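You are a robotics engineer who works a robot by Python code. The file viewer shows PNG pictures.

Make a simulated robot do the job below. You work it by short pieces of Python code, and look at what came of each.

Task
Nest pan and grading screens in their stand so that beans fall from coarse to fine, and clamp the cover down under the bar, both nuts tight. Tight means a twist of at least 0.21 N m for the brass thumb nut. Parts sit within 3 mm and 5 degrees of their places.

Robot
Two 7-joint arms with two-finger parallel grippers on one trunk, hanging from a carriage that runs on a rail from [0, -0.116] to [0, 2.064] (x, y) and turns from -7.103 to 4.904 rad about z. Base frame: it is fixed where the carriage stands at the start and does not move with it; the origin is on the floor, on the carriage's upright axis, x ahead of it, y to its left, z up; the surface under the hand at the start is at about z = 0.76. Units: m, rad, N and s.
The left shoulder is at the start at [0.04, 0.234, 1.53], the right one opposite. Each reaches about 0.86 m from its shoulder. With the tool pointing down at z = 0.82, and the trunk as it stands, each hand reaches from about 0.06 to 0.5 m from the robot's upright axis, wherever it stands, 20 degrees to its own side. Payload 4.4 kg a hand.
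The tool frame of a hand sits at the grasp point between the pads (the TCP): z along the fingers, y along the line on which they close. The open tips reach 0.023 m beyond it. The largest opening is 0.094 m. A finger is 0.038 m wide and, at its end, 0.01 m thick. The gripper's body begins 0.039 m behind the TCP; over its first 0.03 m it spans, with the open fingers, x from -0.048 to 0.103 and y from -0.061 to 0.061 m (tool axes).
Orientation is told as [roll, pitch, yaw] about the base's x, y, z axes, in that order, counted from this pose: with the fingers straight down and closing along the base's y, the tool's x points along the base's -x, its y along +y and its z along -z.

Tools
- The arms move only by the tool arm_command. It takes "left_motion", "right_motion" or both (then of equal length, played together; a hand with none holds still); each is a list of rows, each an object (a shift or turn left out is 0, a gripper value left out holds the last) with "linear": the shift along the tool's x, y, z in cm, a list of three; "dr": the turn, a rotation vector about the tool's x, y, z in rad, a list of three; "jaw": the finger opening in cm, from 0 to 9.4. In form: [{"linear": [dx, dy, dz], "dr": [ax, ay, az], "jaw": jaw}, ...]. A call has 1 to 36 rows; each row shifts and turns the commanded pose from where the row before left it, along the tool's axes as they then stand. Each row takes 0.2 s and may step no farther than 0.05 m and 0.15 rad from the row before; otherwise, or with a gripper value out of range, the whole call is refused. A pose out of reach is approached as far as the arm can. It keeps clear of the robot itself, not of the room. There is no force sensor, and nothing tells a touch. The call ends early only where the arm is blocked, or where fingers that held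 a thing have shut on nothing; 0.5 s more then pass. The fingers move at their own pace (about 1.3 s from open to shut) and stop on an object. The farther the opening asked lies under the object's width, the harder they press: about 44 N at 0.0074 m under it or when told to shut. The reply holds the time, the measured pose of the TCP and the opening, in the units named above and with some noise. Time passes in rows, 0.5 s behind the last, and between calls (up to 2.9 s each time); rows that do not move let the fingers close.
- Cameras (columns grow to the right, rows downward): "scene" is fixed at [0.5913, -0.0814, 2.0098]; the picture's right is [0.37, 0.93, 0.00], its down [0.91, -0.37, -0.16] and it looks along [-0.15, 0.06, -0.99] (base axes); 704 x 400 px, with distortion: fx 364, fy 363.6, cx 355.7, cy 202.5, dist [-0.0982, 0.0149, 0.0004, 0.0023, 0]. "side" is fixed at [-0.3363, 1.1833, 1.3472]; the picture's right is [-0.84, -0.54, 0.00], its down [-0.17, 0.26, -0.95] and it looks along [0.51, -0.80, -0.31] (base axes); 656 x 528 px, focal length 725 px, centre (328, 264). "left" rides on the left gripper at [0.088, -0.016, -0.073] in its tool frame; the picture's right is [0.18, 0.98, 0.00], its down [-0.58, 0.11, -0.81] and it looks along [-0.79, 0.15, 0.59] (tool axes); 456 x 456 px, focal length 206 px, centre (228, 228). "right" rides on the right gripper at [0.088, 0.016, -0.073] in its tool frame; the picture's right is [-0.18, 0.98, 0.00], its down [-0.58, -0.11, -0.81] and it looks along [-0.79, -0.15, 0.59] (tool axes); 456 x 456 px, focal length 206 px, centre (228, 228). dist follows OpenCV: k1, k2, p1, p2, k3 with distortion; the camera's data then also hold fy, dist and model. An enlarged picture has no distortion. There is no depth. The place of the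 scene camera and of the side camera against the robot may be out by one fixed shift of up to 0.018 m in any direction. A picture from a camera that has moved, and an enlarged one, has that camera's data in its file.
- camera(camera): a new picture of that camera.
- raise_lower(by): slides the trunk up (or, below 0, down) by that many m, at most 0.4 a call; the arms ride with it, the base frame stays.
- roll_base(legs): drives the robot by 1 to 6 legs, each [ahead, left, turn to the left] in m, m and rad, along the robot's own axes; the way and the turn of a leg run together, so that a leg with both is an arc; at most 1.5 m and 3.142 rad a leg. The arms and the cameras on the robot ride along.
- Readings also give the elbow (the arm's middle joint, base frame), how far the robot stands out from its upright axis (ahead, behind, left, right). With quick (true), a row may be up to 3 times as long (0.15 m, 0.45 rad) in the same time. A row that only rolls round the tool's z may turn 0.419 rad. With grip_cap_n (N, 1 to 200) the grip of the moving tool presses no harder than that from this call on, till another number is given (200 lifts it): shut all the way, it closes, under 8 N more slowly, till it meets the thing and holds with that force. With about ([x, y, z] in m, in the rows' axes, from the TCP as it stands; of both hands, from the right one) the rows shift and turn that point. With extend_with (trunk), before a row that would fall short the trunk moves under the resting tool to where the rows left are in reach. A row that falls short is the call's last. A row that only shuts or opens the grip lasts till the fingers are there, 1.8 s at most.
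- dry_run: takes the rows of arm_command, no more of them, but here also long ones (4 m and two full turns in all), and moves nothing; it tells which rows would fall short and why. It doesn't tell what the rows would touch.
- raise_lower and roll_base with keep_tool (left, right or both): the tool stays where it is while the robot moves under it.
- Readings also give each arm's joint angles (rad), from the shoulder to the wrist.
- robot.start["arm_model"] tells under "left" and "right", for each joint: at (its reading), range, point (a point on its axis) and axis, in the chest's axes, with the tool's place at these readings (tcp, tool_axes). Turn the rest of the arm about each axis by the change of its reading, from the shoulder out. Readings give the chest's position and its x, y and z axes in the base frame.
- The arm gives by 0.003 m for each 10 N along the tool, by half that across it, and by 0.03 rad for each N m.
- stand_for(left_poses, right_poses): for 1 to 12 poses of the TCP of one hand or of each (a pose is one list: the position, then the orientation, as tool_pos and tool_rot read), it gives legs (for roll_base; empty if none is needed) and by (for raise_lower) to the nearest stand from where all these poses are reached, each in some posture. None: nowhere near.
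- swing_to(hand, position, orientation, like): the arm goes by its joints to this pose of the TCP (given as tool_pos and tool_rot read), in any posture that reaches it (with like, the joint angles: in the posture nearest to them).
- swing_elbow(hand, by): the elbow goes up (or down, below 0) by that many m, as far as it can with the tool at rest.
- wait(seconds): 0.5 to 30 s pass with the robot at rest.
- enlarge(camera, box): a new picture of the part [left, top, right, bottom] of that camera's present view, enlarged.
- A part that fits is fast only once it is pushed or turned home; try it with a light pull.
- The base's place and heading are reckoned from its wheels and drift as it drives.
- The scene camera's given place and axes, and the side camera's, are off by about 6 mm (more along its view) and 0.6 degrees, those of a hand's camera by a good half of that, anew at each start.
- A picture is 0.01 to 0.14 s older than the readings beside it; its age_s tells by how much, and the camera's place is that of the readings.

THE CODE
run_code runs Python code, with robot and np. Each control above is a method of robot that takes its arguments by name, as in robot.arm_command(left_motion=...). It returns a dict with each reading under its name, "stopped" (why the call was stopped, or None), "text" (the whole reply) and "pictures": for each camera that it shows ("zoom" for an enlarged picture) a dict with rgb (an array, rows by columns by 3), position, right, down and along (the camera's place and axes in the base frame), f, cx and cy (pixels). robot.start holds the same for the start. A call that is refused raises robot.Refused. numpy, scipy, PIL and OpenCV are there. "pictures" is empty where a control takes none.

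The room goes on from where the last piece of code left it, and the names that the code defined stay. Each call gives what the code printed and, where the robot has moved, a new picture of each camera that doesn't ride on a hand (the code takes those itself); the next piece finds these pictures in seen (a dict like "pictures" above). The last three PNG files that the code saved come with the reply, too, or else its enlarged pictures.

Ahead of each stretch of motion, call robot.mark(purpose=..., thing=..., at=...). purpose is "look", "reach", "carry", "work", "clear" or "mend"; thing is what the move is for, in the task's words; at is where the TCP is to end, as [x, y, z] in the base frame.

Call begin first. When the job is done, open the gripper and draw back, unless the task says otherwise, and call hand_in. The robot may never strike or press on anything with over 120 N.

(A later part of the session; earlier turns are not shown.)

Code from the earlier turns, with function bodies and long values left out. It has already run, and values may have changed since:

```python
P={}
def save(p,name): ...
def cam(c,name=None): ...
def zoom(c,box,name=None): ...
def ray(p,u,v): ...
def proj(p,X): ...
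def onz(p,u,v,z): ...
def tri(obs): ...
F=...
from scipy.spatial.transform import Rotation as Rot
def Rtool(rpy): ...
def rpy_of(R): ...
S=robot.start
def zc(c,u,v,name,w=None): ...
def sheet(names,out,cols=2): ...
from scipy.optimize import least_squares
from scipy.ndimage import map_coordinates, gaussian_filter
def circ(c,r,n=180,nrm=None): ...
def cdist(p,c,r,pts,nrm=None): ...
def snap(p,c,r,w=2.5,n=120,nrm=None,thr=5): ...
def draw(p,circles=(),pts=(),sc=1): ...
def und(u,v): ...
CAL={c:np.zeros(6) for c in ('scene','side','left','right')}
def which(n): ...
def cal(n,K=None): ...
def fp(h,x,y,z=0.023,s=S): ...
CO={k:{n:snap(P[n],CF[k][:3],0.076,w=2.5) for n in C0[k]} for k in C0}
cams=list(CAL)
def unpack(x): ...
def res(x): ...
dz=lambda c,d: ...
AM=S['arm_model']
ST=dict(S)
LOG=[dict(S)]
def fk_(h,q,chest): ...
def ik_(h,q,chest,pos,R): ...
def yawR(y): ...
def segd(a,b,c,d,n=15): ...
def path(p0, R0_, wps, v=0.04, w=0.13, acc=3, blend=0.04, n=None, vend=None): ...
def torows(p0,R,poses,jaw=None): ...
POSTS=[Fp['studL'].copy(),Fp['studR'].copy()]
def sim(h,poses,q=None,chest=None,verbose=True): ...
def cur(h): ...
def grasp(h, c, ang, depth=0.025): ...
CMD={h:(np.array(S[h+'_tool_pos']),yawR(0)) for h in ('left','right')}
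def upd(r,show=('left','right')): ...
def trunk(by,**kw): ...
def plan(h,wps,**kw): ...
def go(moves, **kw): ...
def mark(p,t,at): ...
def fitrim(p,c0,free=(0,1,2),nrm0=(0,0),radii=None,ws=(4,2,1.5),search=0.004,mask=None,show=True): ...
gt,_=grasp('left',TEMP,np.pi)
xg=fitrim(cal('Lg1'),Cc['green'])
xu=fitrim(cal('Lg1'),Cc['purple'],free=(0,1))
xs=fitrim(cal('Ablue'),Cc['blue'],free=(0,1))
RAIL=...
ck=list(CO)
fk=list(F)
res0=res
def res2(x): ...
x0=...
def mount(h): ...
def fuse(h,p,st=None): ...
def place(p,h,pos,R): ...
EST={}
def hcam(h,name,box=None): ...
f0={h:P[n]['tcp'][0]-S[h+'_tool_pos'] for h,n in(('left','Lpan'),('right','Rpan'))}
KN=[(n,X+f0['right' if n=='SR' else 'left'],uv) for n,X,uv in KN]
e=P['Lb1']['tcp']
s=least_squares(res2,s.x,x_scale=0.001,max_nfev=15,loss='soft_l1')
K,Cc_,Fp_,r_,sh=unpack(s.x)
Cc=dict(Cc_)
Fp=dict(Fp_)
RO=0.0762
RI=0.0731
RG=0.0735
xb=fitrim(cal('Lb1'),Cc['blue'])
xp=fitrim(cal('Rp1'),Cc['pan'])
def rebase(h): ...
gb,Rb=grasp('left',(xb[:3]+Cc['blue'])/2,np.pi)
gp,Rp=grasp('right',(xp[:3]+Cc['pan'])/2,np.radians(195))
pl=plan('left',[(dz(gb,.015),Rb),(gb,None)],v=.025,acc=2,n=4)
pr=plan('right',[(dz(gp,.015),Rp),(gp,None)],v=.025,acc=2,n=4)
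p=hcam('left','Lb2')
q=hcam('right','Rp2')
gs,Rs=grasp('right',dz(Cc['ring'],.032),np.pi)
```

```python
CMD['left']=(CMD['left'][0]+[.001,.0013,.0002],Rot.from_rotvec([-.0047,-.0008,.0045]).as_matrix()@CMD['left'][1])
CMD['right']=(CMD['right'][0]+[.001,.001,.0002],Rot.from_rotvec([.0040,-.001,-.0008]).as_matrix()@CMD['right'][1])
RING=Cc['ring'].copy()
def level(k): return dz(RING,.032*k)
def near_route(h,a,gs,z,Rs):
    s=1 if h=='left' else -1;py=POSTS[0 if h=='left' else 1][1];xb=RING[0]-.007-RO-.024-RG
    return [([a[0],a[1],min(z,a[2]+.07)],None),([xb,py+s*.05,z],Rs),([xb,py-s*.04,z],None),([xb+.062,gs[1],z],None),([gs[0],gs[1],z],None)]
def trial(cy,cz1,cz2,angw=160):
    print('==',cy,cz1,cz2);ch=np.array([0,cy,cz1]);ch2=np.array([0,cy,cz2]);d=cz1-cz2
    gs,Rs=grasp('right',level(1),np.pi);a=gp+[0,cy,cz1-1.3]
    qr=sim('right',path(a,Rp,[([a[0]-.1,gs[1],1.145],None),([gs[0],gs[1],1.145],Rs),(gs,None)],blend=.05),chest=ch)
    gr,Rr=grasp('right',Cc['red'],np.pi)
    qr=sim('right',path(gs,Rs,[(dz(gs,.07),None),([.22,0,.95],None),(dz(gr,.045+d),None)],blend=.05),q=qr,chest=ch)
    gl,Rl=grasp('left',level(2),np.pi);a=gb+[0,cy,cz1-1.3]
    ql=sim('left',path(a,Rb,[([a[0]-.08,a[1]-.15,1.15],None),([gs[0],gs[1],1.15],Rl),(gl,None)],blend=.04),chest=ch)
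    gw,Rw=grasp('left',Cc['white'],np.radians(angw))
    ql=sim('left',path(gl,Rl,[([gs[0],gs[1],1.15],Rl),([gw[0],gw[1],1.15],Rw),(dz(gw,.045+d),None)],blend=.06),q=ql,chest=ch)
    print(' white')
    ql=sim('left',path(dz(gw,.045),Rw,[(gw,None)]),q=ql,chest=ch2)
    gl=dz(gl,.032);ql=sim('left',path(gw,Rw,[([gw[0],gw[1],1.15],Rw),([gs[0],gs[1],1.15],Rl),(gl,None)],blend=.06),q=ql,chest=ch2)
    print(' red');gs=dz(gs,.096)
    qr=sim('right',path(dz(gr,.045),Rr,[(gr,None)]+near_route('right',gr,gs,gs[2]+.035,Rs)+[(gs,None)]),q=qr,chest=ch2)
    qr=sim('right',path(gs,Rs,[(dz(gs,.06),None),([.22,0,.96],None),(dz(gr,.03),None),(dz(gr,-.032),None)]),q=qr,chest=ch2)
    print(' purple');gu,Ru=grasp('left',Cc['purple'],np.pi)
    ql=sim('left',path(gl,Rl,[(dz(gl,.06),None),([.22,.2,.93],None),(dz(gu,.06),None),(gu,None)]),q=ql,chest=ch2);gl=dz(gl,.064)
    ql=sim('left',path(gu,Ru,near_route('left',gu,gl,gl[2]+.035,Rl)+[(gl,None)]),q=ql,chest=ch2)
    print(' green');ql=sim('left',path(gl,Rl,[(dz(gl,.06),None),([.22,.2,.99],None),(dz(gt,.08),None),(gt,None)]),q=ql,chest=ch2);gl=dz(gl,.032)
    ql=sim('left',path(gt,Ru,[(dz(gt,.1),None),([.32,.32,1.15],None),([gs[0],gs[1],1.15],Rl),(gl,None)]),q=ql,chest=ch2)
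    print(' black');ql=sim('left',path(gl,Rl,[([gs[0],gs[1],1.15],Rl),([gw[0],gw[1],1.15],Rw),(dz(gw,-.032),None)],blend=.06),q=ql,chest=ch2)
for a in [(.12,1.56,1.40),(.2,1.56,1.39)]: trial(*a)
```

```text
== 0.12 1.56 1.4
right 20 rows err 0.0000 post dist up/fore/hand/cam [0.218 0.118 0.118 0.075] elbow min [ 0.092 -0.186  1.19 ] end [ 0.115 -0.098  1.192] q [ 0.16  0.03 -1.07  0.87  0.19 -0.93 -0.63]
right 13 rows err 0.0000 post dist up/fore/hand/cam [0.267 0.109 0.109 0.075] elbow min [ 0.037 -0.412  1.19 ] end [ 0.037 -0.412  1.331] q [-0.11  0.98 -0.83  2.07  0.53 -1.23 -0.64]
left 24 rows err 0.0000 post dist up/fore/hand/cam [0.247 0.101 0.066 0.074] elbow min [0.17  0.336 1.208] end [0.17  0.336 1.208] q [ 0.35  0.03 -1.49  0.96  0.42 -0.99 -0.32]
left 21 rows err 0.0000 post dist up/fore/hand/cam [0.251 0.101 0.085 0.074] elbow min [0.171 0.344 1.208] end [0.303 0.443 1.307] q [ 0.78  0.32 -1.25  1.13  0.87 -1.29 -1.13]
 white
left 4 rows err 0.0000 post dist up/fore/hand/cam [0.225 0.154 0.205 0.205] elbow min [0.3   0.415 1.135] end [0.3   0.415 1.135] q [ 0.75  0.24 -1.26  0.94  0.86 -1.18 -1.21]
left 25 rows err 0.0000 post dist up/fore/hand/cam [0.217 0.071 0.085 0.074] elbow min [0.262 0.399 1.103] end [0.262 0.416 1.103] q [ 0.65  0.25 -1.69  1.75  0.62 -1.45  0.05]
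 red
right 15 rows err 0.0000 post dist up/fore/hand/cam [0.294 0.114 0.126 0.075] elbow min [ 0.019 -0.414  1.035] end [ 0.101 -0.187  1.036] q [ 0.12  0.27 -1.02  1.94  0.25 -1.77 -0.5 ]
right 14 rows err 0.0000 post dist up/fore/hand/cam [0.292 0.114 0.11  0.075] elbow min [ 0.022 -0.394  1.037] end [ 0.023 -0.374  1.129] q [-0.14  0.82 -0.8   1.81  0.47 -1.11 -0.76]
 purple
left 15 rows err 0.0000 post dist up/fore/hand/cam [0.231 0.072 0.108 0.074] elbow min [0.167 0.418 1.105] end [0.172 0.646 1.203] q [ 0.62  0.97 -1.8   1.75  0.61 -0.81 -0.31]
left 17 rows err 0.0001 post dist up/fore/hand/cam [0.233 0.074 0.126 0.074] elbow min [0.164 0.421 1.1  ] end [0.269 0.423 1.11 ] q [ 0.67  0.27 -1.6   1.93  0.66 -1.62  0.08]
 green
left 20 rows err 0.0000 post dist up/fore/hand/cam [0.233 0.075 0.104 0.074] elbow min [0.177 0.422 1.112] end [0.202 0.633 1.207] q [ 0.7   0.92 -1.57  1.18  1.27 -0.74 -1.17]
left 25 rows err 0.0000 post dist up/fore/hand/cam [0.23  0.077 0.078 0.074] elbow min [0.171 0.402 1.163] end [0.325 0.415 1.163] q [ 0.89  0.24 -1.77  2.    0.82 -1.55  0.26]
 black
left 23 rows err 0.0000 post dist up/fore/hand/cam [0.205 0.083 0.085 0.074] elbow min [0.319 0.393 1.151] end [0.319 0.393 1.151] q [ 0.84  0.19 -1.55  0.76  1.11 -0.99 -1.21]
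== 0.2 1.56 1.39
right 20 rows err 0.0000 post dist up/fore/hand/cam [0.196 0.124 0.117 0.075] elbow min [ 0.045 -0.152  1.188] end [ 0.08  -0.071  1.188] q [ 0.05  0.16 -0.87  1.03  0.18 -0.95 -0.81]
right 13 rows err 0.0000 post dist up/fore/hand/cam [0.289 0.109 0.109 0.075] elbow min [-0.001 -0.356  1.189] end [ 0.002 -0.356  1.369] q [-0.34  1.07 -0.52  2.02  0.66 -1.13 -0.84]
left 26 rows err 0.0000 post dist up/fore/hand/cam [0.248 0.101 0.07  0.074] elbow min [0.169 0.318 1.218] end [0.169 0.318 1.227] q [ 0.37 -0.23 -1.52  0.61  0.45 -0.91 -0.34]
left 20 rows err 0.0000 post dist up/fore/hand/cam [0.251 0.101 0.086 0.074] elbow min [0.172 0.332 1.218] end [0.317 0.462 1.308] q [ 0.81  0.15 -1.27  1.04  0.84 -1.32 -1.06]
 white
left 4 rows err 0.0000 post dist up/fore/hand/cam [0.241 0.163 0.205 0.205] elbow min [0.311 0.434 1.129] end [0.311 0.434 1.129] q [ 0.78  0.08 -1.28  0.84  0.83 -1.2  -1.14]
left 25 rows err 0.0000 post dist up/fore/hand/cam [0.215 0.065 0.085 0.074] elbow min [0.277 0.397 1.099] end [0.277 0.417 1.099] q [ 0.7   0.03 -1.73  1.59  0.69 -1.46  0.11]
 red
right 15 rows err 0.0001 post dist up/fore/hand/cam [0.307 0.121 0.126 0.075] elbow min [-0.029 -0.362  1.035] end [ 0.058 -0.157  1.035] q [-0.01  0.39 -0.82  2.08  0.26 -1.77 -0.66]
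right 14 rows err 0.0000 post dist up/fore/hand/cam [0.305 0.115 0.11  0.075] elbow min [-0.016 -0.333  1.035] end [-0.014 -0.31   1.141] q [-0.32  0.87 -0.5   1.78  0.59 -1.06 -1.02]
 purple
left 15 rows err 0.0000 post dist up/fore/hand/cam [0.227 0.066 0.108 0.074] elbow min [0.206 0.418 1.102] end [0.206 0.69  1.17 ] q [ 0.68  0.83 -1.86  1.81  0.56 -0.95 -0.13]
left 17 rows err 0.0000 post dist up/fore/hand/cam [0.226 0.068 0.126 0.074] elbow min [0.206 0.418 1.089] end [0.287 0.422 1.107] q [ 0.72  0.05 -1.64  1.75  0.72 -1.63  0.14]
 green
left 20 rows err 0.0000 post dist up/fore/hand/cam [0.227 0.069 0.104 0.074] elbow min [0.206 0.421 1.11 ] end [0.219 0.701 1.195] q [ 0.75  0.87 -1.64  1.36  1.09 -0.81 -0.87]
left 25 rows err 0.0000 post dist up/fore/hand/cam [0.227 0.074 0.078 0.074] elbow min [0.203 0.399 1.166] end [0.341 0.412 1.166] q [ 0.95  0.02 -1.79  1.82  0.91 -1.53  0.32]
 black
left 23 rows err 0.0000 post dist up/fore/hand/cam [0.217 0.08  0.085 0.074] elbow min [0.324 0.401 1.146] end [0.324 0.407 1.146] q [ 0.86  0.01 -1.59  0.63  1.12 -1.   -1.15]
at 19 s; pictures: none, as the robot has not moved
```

```python
def swivel(h,q,chest,sign,steps=60,ds=.04):
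    q=np.array(q,float);pos,R,_,_=fk_(h,q,chest);lo,hi=np.array(AM[h]['range']).T;out=[];prev=None
    for i in range(steps):
        p,Rc,pts,axs=fk_(h,q,chest);out.append((q.copy(),pts[3]));J=np.r_[np.cross(axs,p-pts).T,axs.T];n=np.linalg.svd(J)[2][-1]
        if prev is None: n*=sign*np.sign(fk_(h,q+1e-3*n,chest)[2][3][1]-pts[3][1])
        else: n*=np.sign(n@prev)
        prev=n;q2=q+ds*n
        if (q2<lo+.02).any() or (q2>hi-.02).any():break
        q,_=ik_(h,q2,chest,pos,R)
    return out
for cy in (.12,.17):
  cz1,cz2=1.56,1.40;ch=np.array([0,cy,cz1]);ch2=np.array([0,cy,cz2]);d=cz1-cz2
  gs,Rs=grasp('right',level(1),np.pi);a=gp+[0,cy,cz1-1.3]
  q1=sim('right',path(a,Rp,[([a[0]-.1,gs[1],1.145],None),([gs[0],gs[1],1.145],Rs),(gs,None),(dz(gs,.06),None)],blend=.05),chest=ch,verbose=False)
  sw=swivel('right',q1,ch,1);print([e.round(3) for q,e in sw[::4]])
  low=min(sw,key=lambda a:a[1][2])[0]
  for qq in (q1,low):
    for ang in (180,130,100):
        print(cy,ang);gr,Rr=grasp('right',Cc['red'],np.radians(ang))
        qr=sim('right',path(dz(gs,.06),Rs,[([.22,0,.95],None),(dz(gr,.045+d),Rr)],blend=.05),q=qq,chest=ch);g4=dz(gs,.096)
        qr=sim('right',path(dz(gr,.045),Rr,[(gr,None)]+near_route('right',gr,g4,g4[2]+.035,Rs)+[(g4,None)]),q=qr,chest=ch2)
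```

```text
[array([ 0.099, -0.141,  1.19 ]), array([ 0.082, -0.13 ,  1.187]), array([ 0.065, -0.117,  1.185]), array([ 0.05 , -0.102,  1.185]), array([ 0.036, -0.086,  1.185]), array([ 0.025, -0.068,  1.187]), array([ 0.015, -0.049,  1.191]), array([ 0.007, -0.029,  1.195]), array([ 0.002, -0.009,  1.201]), array([-0.001,  0.011,  1.208])]
0.12 180
right 12 rows err 0.0000 post dist up/fore/hand/cam [0.299 0.109 0.109 0.077] elbow min [ 0.037 -0.412  1.19 ] end [ 0.037 -0.412  1.331] q [-0.11  0.98 -0.83  2.07  0.53 -1.23 -0.64]
right 15 rows err 0.0000 post dist up/fore/hand/cam [0.294 0.114 0.126 0.075] elbow min [ 0.019 -0.414  1.035] end [ 0.101 -0.187  1.036] q [ 0.12  0.27 -1.02  1.94  0.25 -1.77 -0.5 ]
0.12 130
right 13 rows err 0.0001 post dist up/fore/hand/cam [0.3   0.109 0.109 0.077] elbow min [-0.    -0.325  1.19 ] end [-0.    -0.325  1.252] q [-0.22  0.64 -0.55  2.04  0.4  -1.49  0.01]
right 17 rows err 0.0000 post dist up/fore/hand/cam [0.296 0.115 0.126 0.075] elbow min [-0.    -0.349  1.034] end [ 0.096 -0.183  1.035] q [ 0.11  0.26 -1.    1.94  0.23 -1.77 -0.52]
0.12 100
right 17 rows err 0.0000 post dist up/fore/hand/cam [0.3   0.109 0.096 0.077] elbow min [-0.003 -0.272  1.19 ] end [-0.003 -0.259  1.216] q [-0.21  0.43 -0.39  1.98  0.3  -1.6   0.33]
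right 21 rows err 0.0000 post dist up/fore/hand/cam [0.297 0.115 0.115 0.075] elbow min [-0.008 -0.338  1.033] end [ 0.094 -0.182  1.034] q [ 0.1   0.25 -1.    1.94  0.22 -1.77 -0.52]
0.12 180
right 12 rows err 0.0000 post dist up/fore/hand/cam [0.325 0.109 0.109 0.077] elbow min [-0.041 -0.351  1.184] end [-0.041 -0.351  1.279] q [-0.38  0.71 -0.38  2.07  0.45 -1.4  -0.97]
right 15 rows err 0.0000 post dist up/fore/hand/cam [0.325 0.124 0.126 0.075] elbow min [-0.071 -0.35   1.025] end [ 0.032 -0.131  1.025] q [-0.08  0.1  -0.77  1.94  0.02 -1.81 -0.79]
0.12 130
right 13 rows err 0.0001 post dist up/fore/hand/cam [0.325 0.109 0.109 0.077] elbow min [-0.061 -0.219  1.184] end [-0.061 -0.217  1.213] q [-0.37  0.29 -0.2   2.04  0.2  -1.62 -0.4 ]
right 17 rows err 0.0000 post dist up/fore/hand/cam [0.327 0.125 0.126 0.075] elbow min [-0.081 -0.272  1.025] end [ 0.028 -0.127  1.025] q [-0.09  0.09 -0.75  1.94  0.   -1.81 -0.81]
0.12 100
right 17 rows err 0.0001 post dist up/fore/hand/cam [0.325 0.109 0.096 0.077] elbow min [-0.046 -0.197  1.184] end [-0.038 -0.139  1.193] q [-0.29  0.07 -0.07  1.98  0.05 -1.68 -0.08]
right 21 rows err 0.0000 post dist up/fore/hand/cam [0.328 0.115 0.115 0.075] elbow min [-0.085 -0.263  1.025] end [ 0.026 -0.126  1.025] q [-0.1   0.09 -0.75  1.94 -0.   -1.81 -0.82]
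[array([ 0.068, -0.116,  1.189]), array([ 0.051, -0.102,  1.186]), array([ 0.036, -0.086,  1.185]), array([ 0.023, -0.068,  1.185]), array([ 0.011, -0.048,  1.186]), array([ 0.002, -0.028,  1.188]), array([-0.005, -0.006,  1.192]), array([-0.01 ,  0.016,  1.196]), array([-0.012,  0.038,  1.202]), array([-0.011,  0.06 ,  1.209])]
0.17 180
right 12 rows err 0.0000 post dist up/fore/hand/cam [0.315 0.109 0.109 0.077] elbow min [ 0.004 -0.371  1.19 ] end [ 0.005 -0.371  1.346] q [-0.28  1.   -0.59  2.03  0.6  -1.18 -0.8 ]
right 15 rows err 0.0001 post dist up/fore/hand/cam [0.308 0.121 0.126 0.075] elbow min [-0.024 -0.376  1.038] end [ 0.064 -0.162  1.038] q [ 0.01  0.33 -0.87  2.01  0.22 -1.76 -0.63]
0.17 130
right 13 rows err 0.0001 post dist up/fore/hand/cam [0.315 0.109 0.109 0.077] elbow min [-0.032 -0.275  1.19 ] end [-0.032 -0.275  1.257] q [-0.33  0.63 -0.34  2.03  0.43 -1.47 -0.17]
right 17 rows err 0.0000 post dist up/fore/hand/cam [0.311 0.122 0.126 0.075] elbow min [-0.037 -0.315  1.036] end [ 0.058 -0.157  1.036] q [-0.01  0.31 -0.84  2.01  0.2  -1.77 -0.66]
0.17 100
right 17 rows err 0.0000 post dist up/fore/hand/cam [0.315 0.109 0.096 0.077] elbow min [-0.025 -0.23   1.19 ] end [-0.025 -0.204  1.217] q [-0.28  0.4  -0.2   1.97  0.32 -1.6   0.15]
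right 21 rows err 0.0000 post dist up/fore/hand/cam [0.312 0.115 0.115 0.075] elbow min [-0.045 -0.305  1.035] end [ 0.055 -0.155  1.036] q [-0.02  0.3  -0.83  2.01  0.19 -1.77 -0.67]
0.17 180
right 12 rows err 0.0000 post dist up/fore/hand/cam [0.339 0.109 0.109 0.077] elbow min [-0.063 -0.303  1.185] end [-0.063 -0.303  1.288] q [-0.47  0.71 -0.2   2.03  0.51 -1.37 -1.13]
right 15 rows err 0.0000 post dist up/fore/hand/cam [0.334 0.126 0.126 0.075] elbow min [-0.101 -0.305  1.027] end [ 0.007 -0.103  1.028] q [-0.16  0.15 -0.64  2.01  0.03 -1.8  -0.91]
0.17 130
right 13 rows err 0.0001 post dist up/fore/hand/cam [0.339 0.109 0.109 0.077] elbow min [-0.071 -0.173  1.185] end [-0.071 -0.168  1.216] q [-0.4   0.28 -0.03  2.03  0.25 -1.6  -0.55]
right 17 rows err 0.0000 post dist up/fore/hand/cam [0.336 0.126 0.126 0.075] elbow min [-0.111 -0.231  1.027] end [ 0.002 -0.097  1.028] q [-0.17  0.14 -0.62  2.01  0.01 -1.8  -0.93]
0.17 100
right 17 rows err 0.0001 post dist up/fore/hand/cam [0.339 0.109 0.096 0.077] elbow min [-0.059 -0.157  1.185] end [-0.039 -0.091  1.194] q [-0.3   0.07  0.08  1.97  0.09 -1.68 -0.22]
right 21 rows err 0.0000 post dist up/fore/hand/cam [0.337 0.115 0.115 0.075] elbow min [-0.113 -0.221  1.027] end [-0.    -0.094  1.028] q [-0.18  0.13 -0.61  2.01  0.   -1.8  -0.95]
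at 19 s; pictures: none, as the robot has not moved
```

```python
gs,Rs=grasp('right',level(1),np.pi)
mark('carry','pan',gs)
r=trunk(0.26)
assert not r['stopped']
def full(c): return dict(cal({'scene':'A1','side':'S1'}[c]),**{k:S['pictures'][c][k] for k in('f','cx','cy')})
def pix(c,X):
    p=full(c);u,v=proj(p,X)[0]
    if c=='scene':
        x,y=(u-p['cx'])/p['f'],(v-p['cy'])/p['f'];r2=x*x+y*y;k=1-.0982*r2+.0149*r2*r2;u,v=p['cx']+p['f']*x*k,p['cy']+p['f']*y*k
    return u,v
def look(c,X,name,w=None): zc(c,*pix(c,X),name,w);return cal(name)
def held(h): pos,R=EST[h];return pos+R@[0,RG*(1 if h=='left' else -1),-.002]
def fitmulti(ps,c0,free=(0,1,2),radii=None,search=.004,ws=(2.5,1.5),show=True):
    radii=radii or [(RO,0),(RI,0)];x=np.r_[c0,0,0].astype(float);free=list(free)
    cen=lambda x,d:x[:3]+Rot.from_rotvec([x[3],x[4],0]).apply([0,0,d])
    Gs=[]
    for p in ps:
        gy,gx=np.gradient(gaussian_filter(p['rgb'].astype(float),(.8,.8,0)),axis=(0,1));Gs.append(((gx**2+gy**2).sum(-1))**.25)
    base=np.concatenate([circ([0,0,d],r,120) for r,d in radii+radii[:1]])
    def score(c):
        t=0
        for p,G in zip(ps,Gs): q=proj(p,base+c);t+=map_coordinates(G,[q[:,1]-.5,q[:,0]-.5],order=1,cval=1).mean()
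        return t
    if search:
        g=np.arange(-search,search+1e-6,.0006);x[:3]=max((x[:3]+[a,b,c] for a in g for b in g for c in (g if 2 in free else [0])),key=score)
    for w in ws:
        ob=[(p,r,d,snap(p,cen(x,d),r,w=w,n=150,nrm=x[3:],thr=4)) for p in ps for r,d in radii]
        def f(y):
            z=x.copy();z[free]=y
            return np.concatenate([cdist(p,cen(z,d),r,o,z[3:])*(.4 if r==RI else 1) for p,r,d,o in ob if len(o)])
        s=least_squares(f,x[free],x_scale=.001,loss='cauchy',f_scale=.5);x[free]=s.x
    if show:print('multi',x,'n',[len(o[3]) for o in ob],'med',np.median(np.abs(s.fun)).round(2))
    return x
def measure_held(h,tag):
    hcam(h,h[0].upper()+tag);c=held(h);ps=[look('scene',c,'A'+tag+h,140),look('side',c,'S'+tag+h,130)]
    x=fitmulti(ps,c,free=(0,1,2,3,4));print(h,'seen - expected mm',((x[:3]-c)*1000).round(1),'est-cmd',((EST[h][0]-CMD[h][0])*1000).round(1))
    return x,[draw(p,[(x[:3],RO,x[3:])]) for p in ps]
m0={h:measure_held(h,'h0') for h in CMD};e0={h:held(h) for h in CMD}
c0=np.array(ST['chest position'])
r=robot.roll_base(legs=[[0,0.14,0]]);dc=np.array(r['chest position'])-c0
for h in CMD: CMD[h]=(CMD[h][0]+dc,CMD[h][1])
upd(r);print(r['chest axes'])
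m1={h:measure_held(h,'h1') for h in CMD};e1={h:held(h) for h in CMD}
print(P['Ah1left']['position'],P['Sh1left']['position'])
sheet(m1['left'][1]+m1['right'][1],'o1');sheet(m0['left'][1]+m0['right'][1],'o2')
```

```text
t 20.9 stopped the held thing left the tool; the commanded pose is now the measured one chest [-0.0007, -0.0015, 1.3555] base [0.0003, -0.0026, -0.004]
  left [0.4952, 0.4244, 0.86] [0.001, -0.006, -1.568] jaw 0.0 elbow [0.2099, 0.5042, 1.159] q [0.646, 0.874, -1.056, 1.29, 1.1, -1.189, -1.213] | off cmd mm [  -2.6   -1.3 -197.7]
  right [0.5846, -0.045, 0.8597] [0.003, -0.001, 1.832] jaw 0.0053 elbow [0.3076, -0.2024, 1.0963] q [0.737, -0.033, -0.75, 0.819, 0.464, -1.435, -1.279] | off cmd mm [  -2.3   -0.5 -198.1]
Traceback (most recent call last):
  File "code22", line 5, in <module>
    assert not r['stopped']
           ^^^^^^^^^^^^^^^^
AssertionError
at 21 s; pictures: scene, side
```

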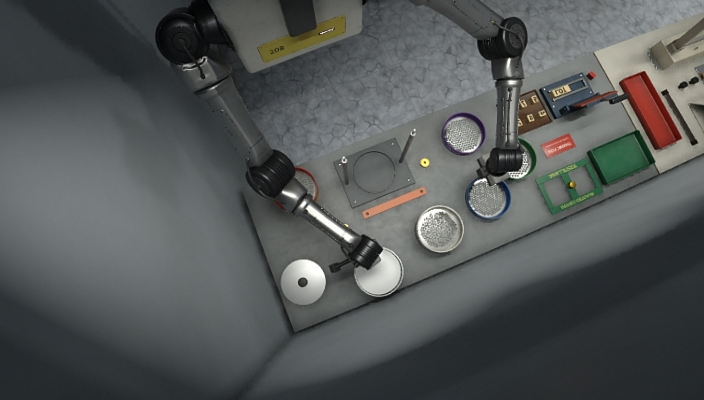

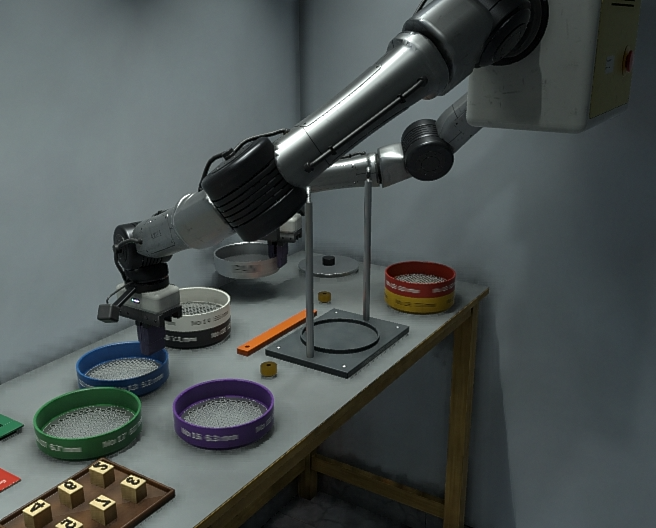

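```python
print(r['text'])
def full(c): return dict(cal({'scene':'A1','side':'S1'}[c]),**{k:S['pictures'][c][k] for k in('f','cx','cy')})
def pix(c,X):
    p=full(c);u,v=proj(p,X)[0]
    if c=='scene':
        x,y=(u-p['cx'])/p['f'],(v-p['cy'])/p['f'];r2=x*x+y*y;k=1-.0982*r2+.0149*r2*r2;u,v=p['cx']+p['f']*x*k,p['cy']+p['f']*y*k
    return u,v
def look(c,X,name,w=None): zc(c,*pix(c,X),name,w);return cal(name)
def held(h): pos,R=EST[h];return pos+R@[0,RG*(1 if h=='left' else -1),-.002]
def fitmulti(ps,c0,free=(0,1,2),radii=None,search=.004,ws=(2.5,1.5),show=True):
    radii=radii or [(RO,0),(RI,0)];x=np.r_[c0,0,0][:5].astype(float);free=list(free)
    cen=lambda x,d:x[:3]+Rot.from_rotvec([x[3],x[4],0]).apply([0,0,d])
    Gs=[]
    for p in ps:
        gy,gx=np.gradient(gaussian_filter(p['rgb'].astype(float),(.8,.8,0)),axis=(0,1));Gs.append(((gx**2+gy**2).sum(-1))**.25)
    base=np.concatenate([circ([0,0,d],r,120,x[3:]) for r,d in radii+radii[:1]])
    def score(c):
        t=0
        for p,G in zip(ps,Gs): q=proj(p,base+c);t+=map_coordinates(G,[q[:,1]-.5,q[:,0]-.5],order=1,cval=1).mean()
        return t
    if search:
        g=np.arange(-search,search+1e-6,.0006);x[:3]=max((x[:3]+[a,b,c] for a in g for b in g for c in (g if 2 in free else [0])),key=score)
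    for w in ws:
        ob=[(p,r,d,snap(p,cen(x,d),r,w=w,n=150,nrm=x[3:],thr=4)) for p in ps for r,d in radii]
        def f(y):
            z=x.copy();z[free]=y
            return np.concatenate([cdist(p,cen(z,d),r,o,z[3:])*(.4 if r==RI else 1) for p,r,d,o in ob if len(o)])
        s=least_squares(f,x[free],x_scale=.001,loss='cauchy',f_scale=.5);x[free]=s.x
    if show:print('multi',x,'n',[len(o[3]) for o in ob],'med',np.median(np.abs(s.fun)).round(2))
    return x
p=hcam('left','Lb3');q=hcam('right','Rp3');print(EST)
for h in CMD: CMD[h]=(EST[h][0].copy(),EST[h][1].copy())
a=look('side',Cc['blue'],'Sb3',140);b=look('scene',Cc['blue'],'Ab3',130);c=look('side',held('right'),'Sp3');d=look('scene',held('right'),'Ap3')
x=fitmulti([a,b,p],Cc['blue'],search=.006);print(Cc['blue']);y=fitmulti([c,d,q],held('right'),free=(0,1,2,3,4),ws=(6,4,2.5,1.5));print(held('right'))
sheet([draw(i,[(x[:3],RO)]) for i in (a,b,p)],'o1');sheet([draw(i,[(held('right'),RO),(dz(held('right'),-.032),RO)]) for i in (c,d,q)],'o2');sheet(['Lg2','Lg3','Lb2','Rp2','Rp3'],'o3',3)
```

```text
time_s: 20.9
left_tool_pos: [0.4952, 0.4244, 0.86]
left_tool_rot: [0.001, -0.006, -1.568]
left_grip_width: 0.0
left_joint angles: [0.646, 0.874, -1.056, 1.29, 1.1, -1.189, -1.213]
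left_elbow: [0.2099, 0.5042, 1.159]
right_tool_pos: [0.5846, -0.045, 0.8597]
right_tool_rot: [0.003, -0.001, 1.832]
right_grip_width: 0.0053
right_joint angles: [0.737, -0.033, -0.75, 0.819, 0.464, -1.435, -1.279]
right_elbow: [0.3076, -0.2024, 1.0963]
trunk travel left (down, up): [-0.494, 0.276]
robot x, y, heading: [0.0003, -0.0026, -0.004]
stands out: [0.638, 0.094, 0.582, 0.302]
chest position: [-0.0007, -0.0015, 1.3555]
chest axes: [[1.0, 0.0, -0.0011], [0.0, 1.0, -0.0004], [0.0011, 0.0004, 1.0]]
stopped: the held thing left the tool; the commanded pose is now the measured one
{'left': (array([0.4955, 0.4243, 0.8598]), array([[-0.0033,  1.    ,  0.0005],
       [ 1.    ,  0.0033, -0.0058],
       [-0.0058,  0.0005, -1.    ]])), 'right': (array([ 0.5848, -0.0454,  0.8603]), array([[ 0.2584, -0.966 , -0.0027],
       [-0.966 , -0.2584,  0.0014],
       [-0.0021,  0.0023, -1.    ]]))}
multi [0.5692 0.4271 0.7996 0.     0.    ] n [129, 72, 127, 110, 67, 15] med 0.37
[0.5706 0.4245 0.7991]
multi [ 0.6558 -0.0253  0.8595  0.0067  0.0126] n [77, 48, 124, 90, 47, 43] med 0.34
[ 0.6558 -0.0264  0.8622]
at 21 s; pictures: o1.png, o2.png, o3.png
```

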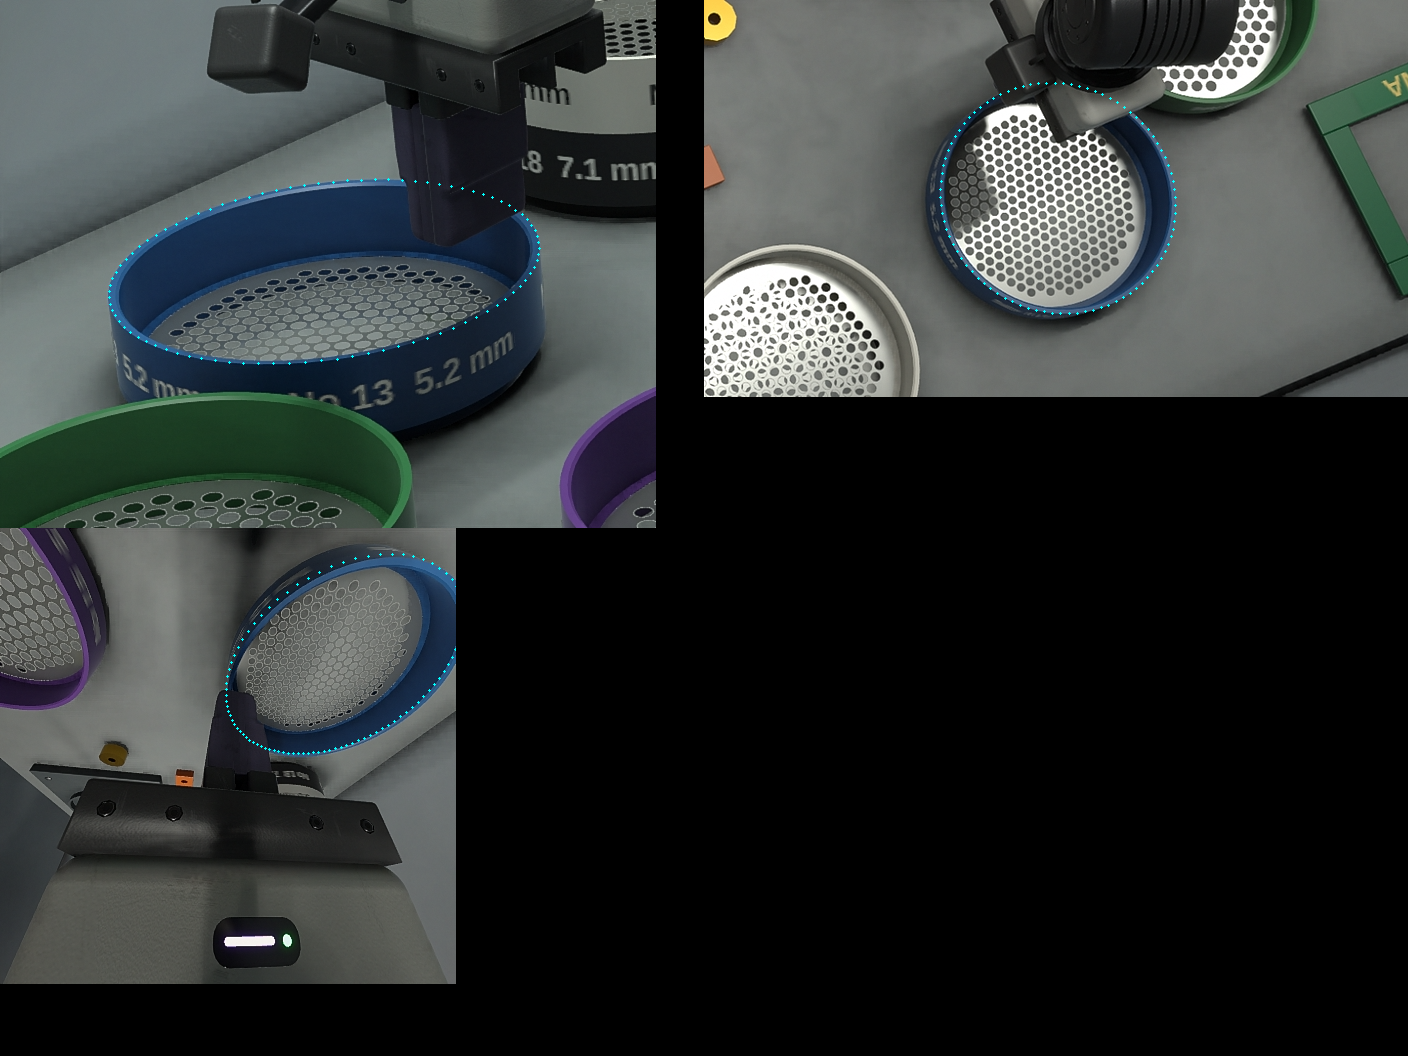

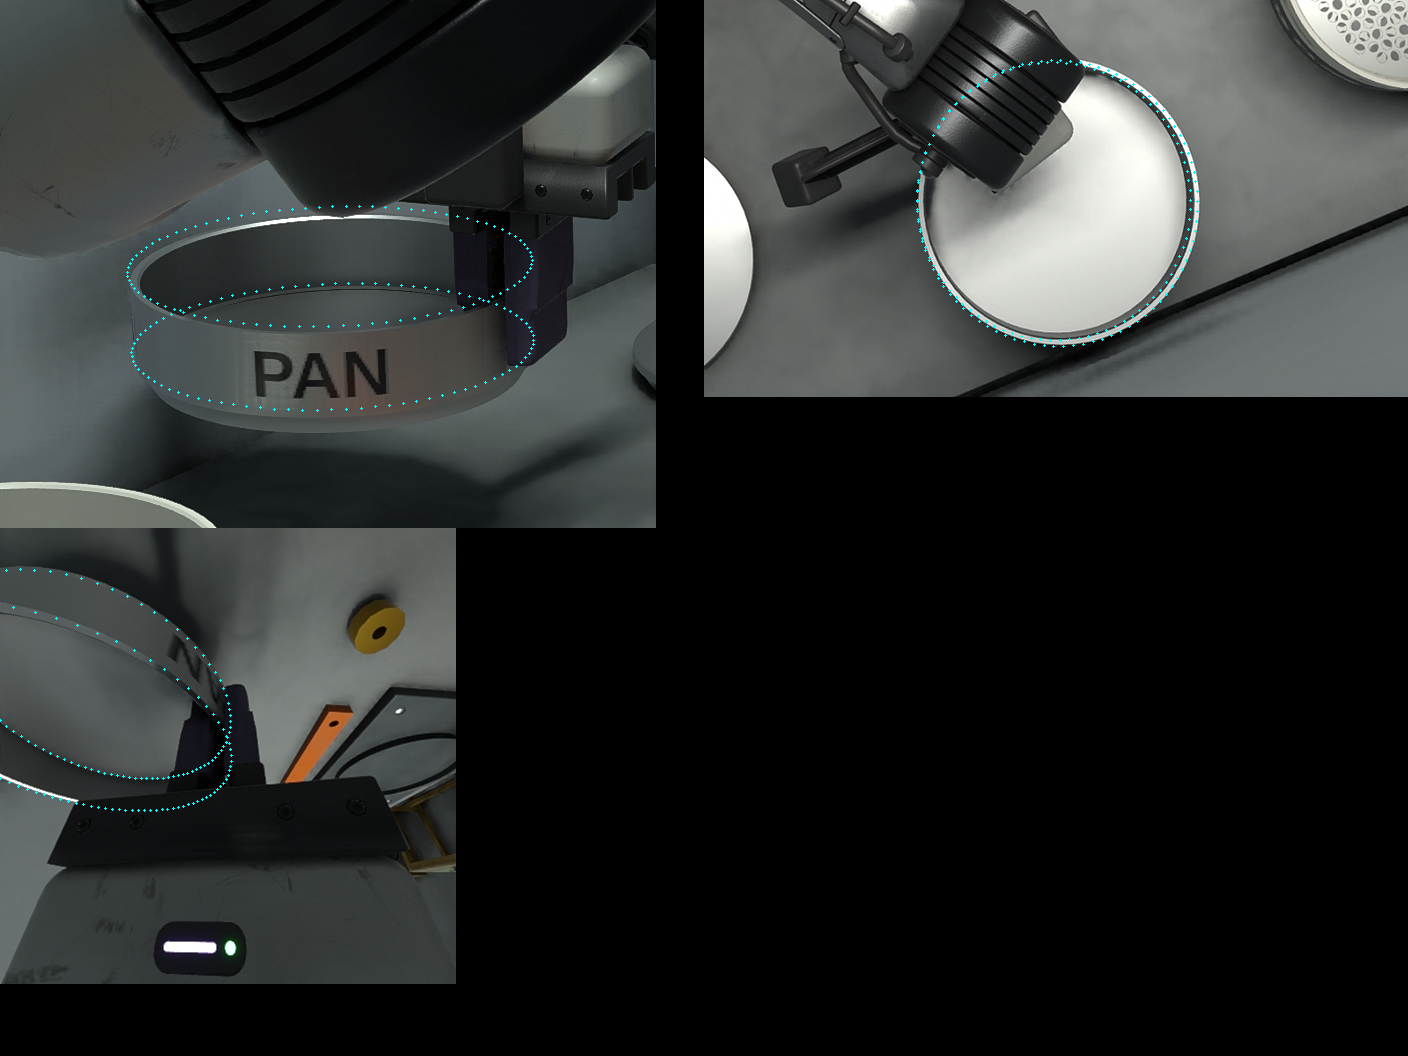

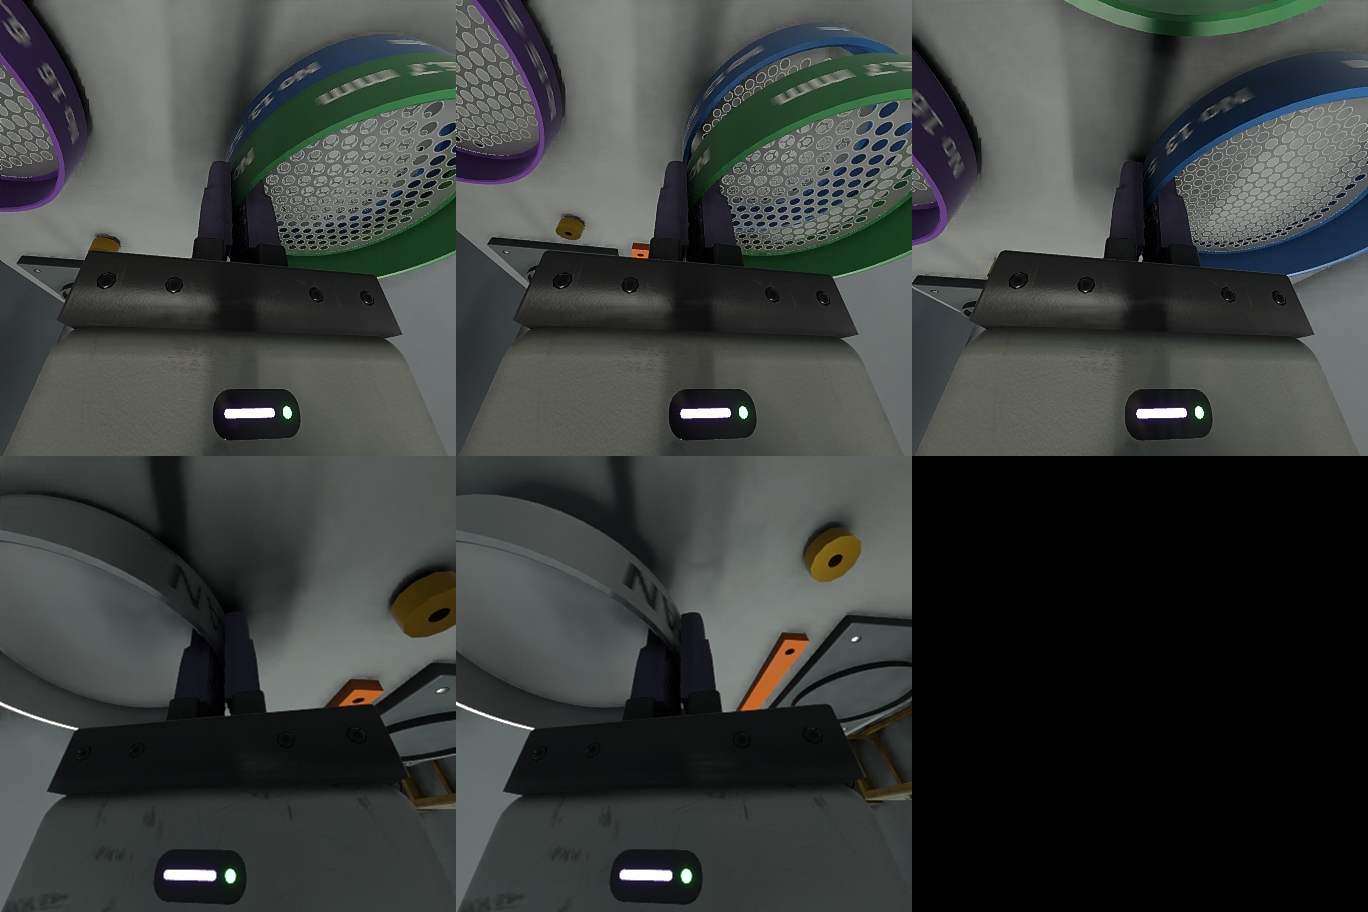

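```python
Cc['blue']=np.array([.5692,.4271,.7992])
gb,Rb=grasp('left',Cc['blue'],np.pi,depth=.026)
mark('mend','grading screen No 13',gb)
pl=plan('left',[(dz(gb,.038),Rb)],v=.01,acc=2)
r=go({'left':(pl,2.8)});print(r['text'])
p=hcam('left','Lb4');q=hcam('right','Rp4')
def off(h): d=EST[h][0]-CMD[h][0];print(h,'est-cmd mm',(d*1000).round(1),Rot.from_matrix(EST[h][1]@CMD[h][1].T).as_rotvec().round(4));return d
off('left');off('right')
xb=fitrim(p,Cc['blue'])
c=look('side',held('right'),'Sp3');d=look('scene',held('right'),'Ap3');y=fitmulti([c,d],held('right'),free=(0,1,2,3,4),ws=(4,2.5,1.5));print(held('right'))
sheet([draw(p,[(Cc['blue'],RO)]),draw(q,[(y[:3],RO,y[3:])])],'o1')
```

```text
t 22.3 stopped None chest [0.0008, 0.0008, 1.3573] base [0.0003, -0.0025, -0.004]
  left [0.4977, 0.4297, 0.8353] [0.001, -0.006, -1.568] jaw 0.0279 elbow [0.212, 0.4954, 1.1466] q [0.63, 0.831, -1.061, 1.199, 1.093, -1.14, -1.257] | off cmd mm [2.  2.6 1.1]
time_s: 22.3
left_tool_pos: [0.4977, 0.4297, 0.8353]
left_tool_rot: [0.001, -0.006, -1.568]
left_grip_width: 0.0279
left_joint angles: [0.63, 0.831, -1.061, 1.199, 1.093, -1.14, -1.257]
left_elbow: [0.212, 0.4954, 1.1466]
right_tool_pos: [0.5858, -0.0446, 0.8616]
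right_tool_rot: [0.003, -0.003, 1.832]
right_grip_width: 0.0053
right_joint angles: [0.738, -0.035, -0.75, 0.812, 0.464, -1.433, -1.281]
right_elbow: [0.3095, -0.201, 1.0923]
left joints allow a turn about the tool's z of: [1.745, -5.585]
trunk travel left (down, up): [-0.494, 0.276]
robot x, y, heading: [0.0003, -0.0025, -0.004]
stands out: [0.64, 0.094, 0.571, 0.302]
chest position: [0.0008, 0.0008, 1.3573]
chest axes: [[1.0, 0.0, -0.0001], [0.0, 1.0, -0.0001], [0.0001, 0.0001, 1.0]]
left est-cmd mm [1.9 1.6 0.7] [-0.0064 -0.001   0.0032]
right est-cmd mm [1.8 0.6 0.7] [ 0.0001  0.0001 -0.0003]
fit [0.5708 0.4263 0.8001 0.     0.    ] n [94, 141] med 0.25
multi [ 0.6574 -0.0253  0.8616  0.0083  0.001 ] n [48, 67, 116, 96] med 0.31
[ 0.6577 -0.0259  0.8628]
at 22 s; pictures: scene, side, Sp3.png, Ap3.png, o1.png
```

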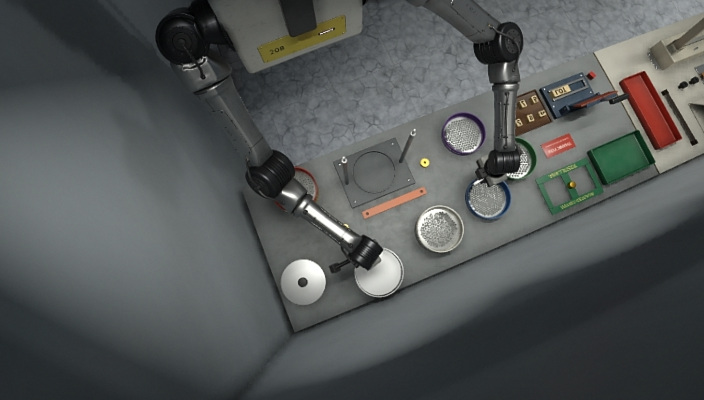

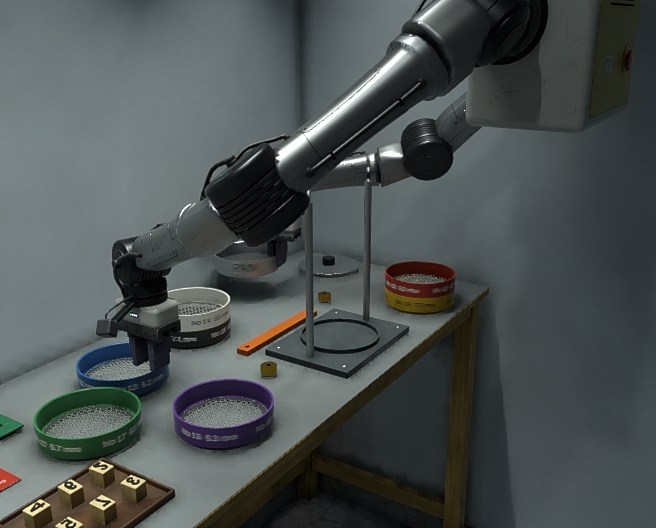

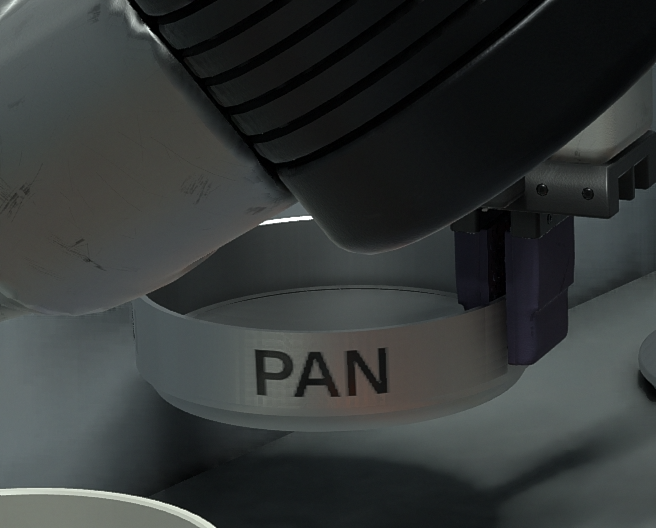

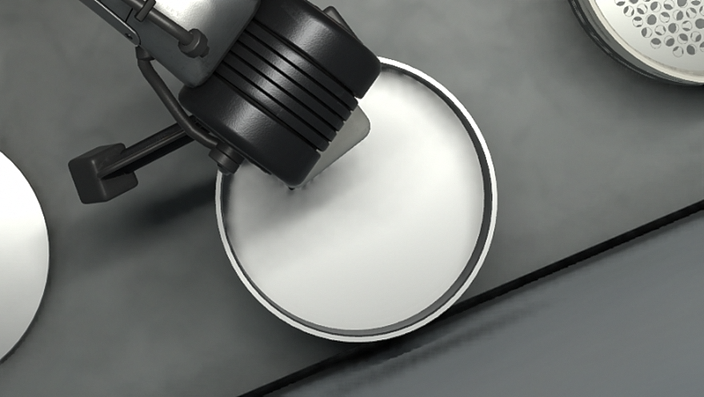

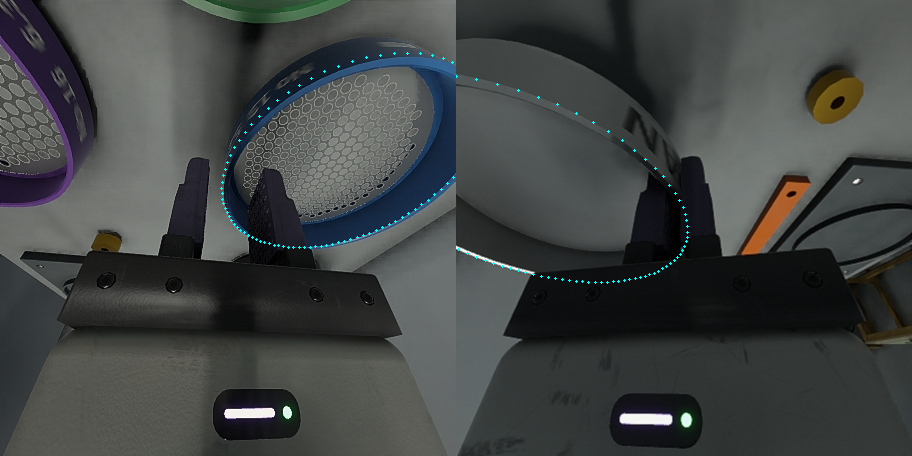

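```python
def shift(h,d): CMD[h]=(CMD[h][0]+np.asarray(d),CMD[h][1])
shift('left',[.0017,.0014,.0007]);shift('right',[.0016,.0008,.0008])
gb,Rb=grasp('left',np.array([.5705,.4265,.7995]),np.pi,depth=.026)
pl=plan('left',[(dz(gb,.015),Rb),(gb,None)],v=.02,acc=2,n=4)
r=go({'left':(pl+pl[-1:],{len(pl):0})})
p=hcam('left','Lb5');off('left');a=look('side',Cc['blue'],'Sb5',140)
r=go({'left':(plan('left',[(dz(gb,.035),None)],v=.012,acc=3),None)})
p2=hcam('left','Lb6');off('left');b=look('side',Cc['blue'],'Sb6',140)
sheet([p['rgb'],p2['rgb'],a['rgb'],draw(b,[(held('left'),RO)])],'o1')
```

```text
t 24.3 stopped None chest [0.0008, 0.0009, 1.3573] base [0.0003, -0.0025, -0.004]
  left [0.4981, 0.4272, 0.7974] [0.002, 0.003, -1.565] jaw 0.0057 elbow [0.2218, 0.4681, 1.1264] q [0.614, 0.752, -1.068, 1.058, 1.077, -1.073, -1.311] | off cmd mm [1.1 0.7 0.9]
left est-cmd mm [0.5 0.  0.4] [ 0.0017 -0.0008  0.0055]
t 26.0 stopped None chest [0.0006, 0.0008, 1.3573] base [0.0003, -0.0025, -0.004]
  left [0.4981, 0.4265, 0.831] [-0.002, 0.002, -1.568] jaw 0.0056 elbow [0.2138, 0.4882, 1.1447] q [0.627, 0.822, -1.056, 1.192, 1.08, -1.145, -1.255] | off cmd mm [ 1.1  0.  -0.5]
left est-cmd mm [1.1 0.2 0.2] [0.0017 0.002  0.003 ]
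at 26 s; pictures: scene, side, Sb5.png, Sb6.png, o1.png
```

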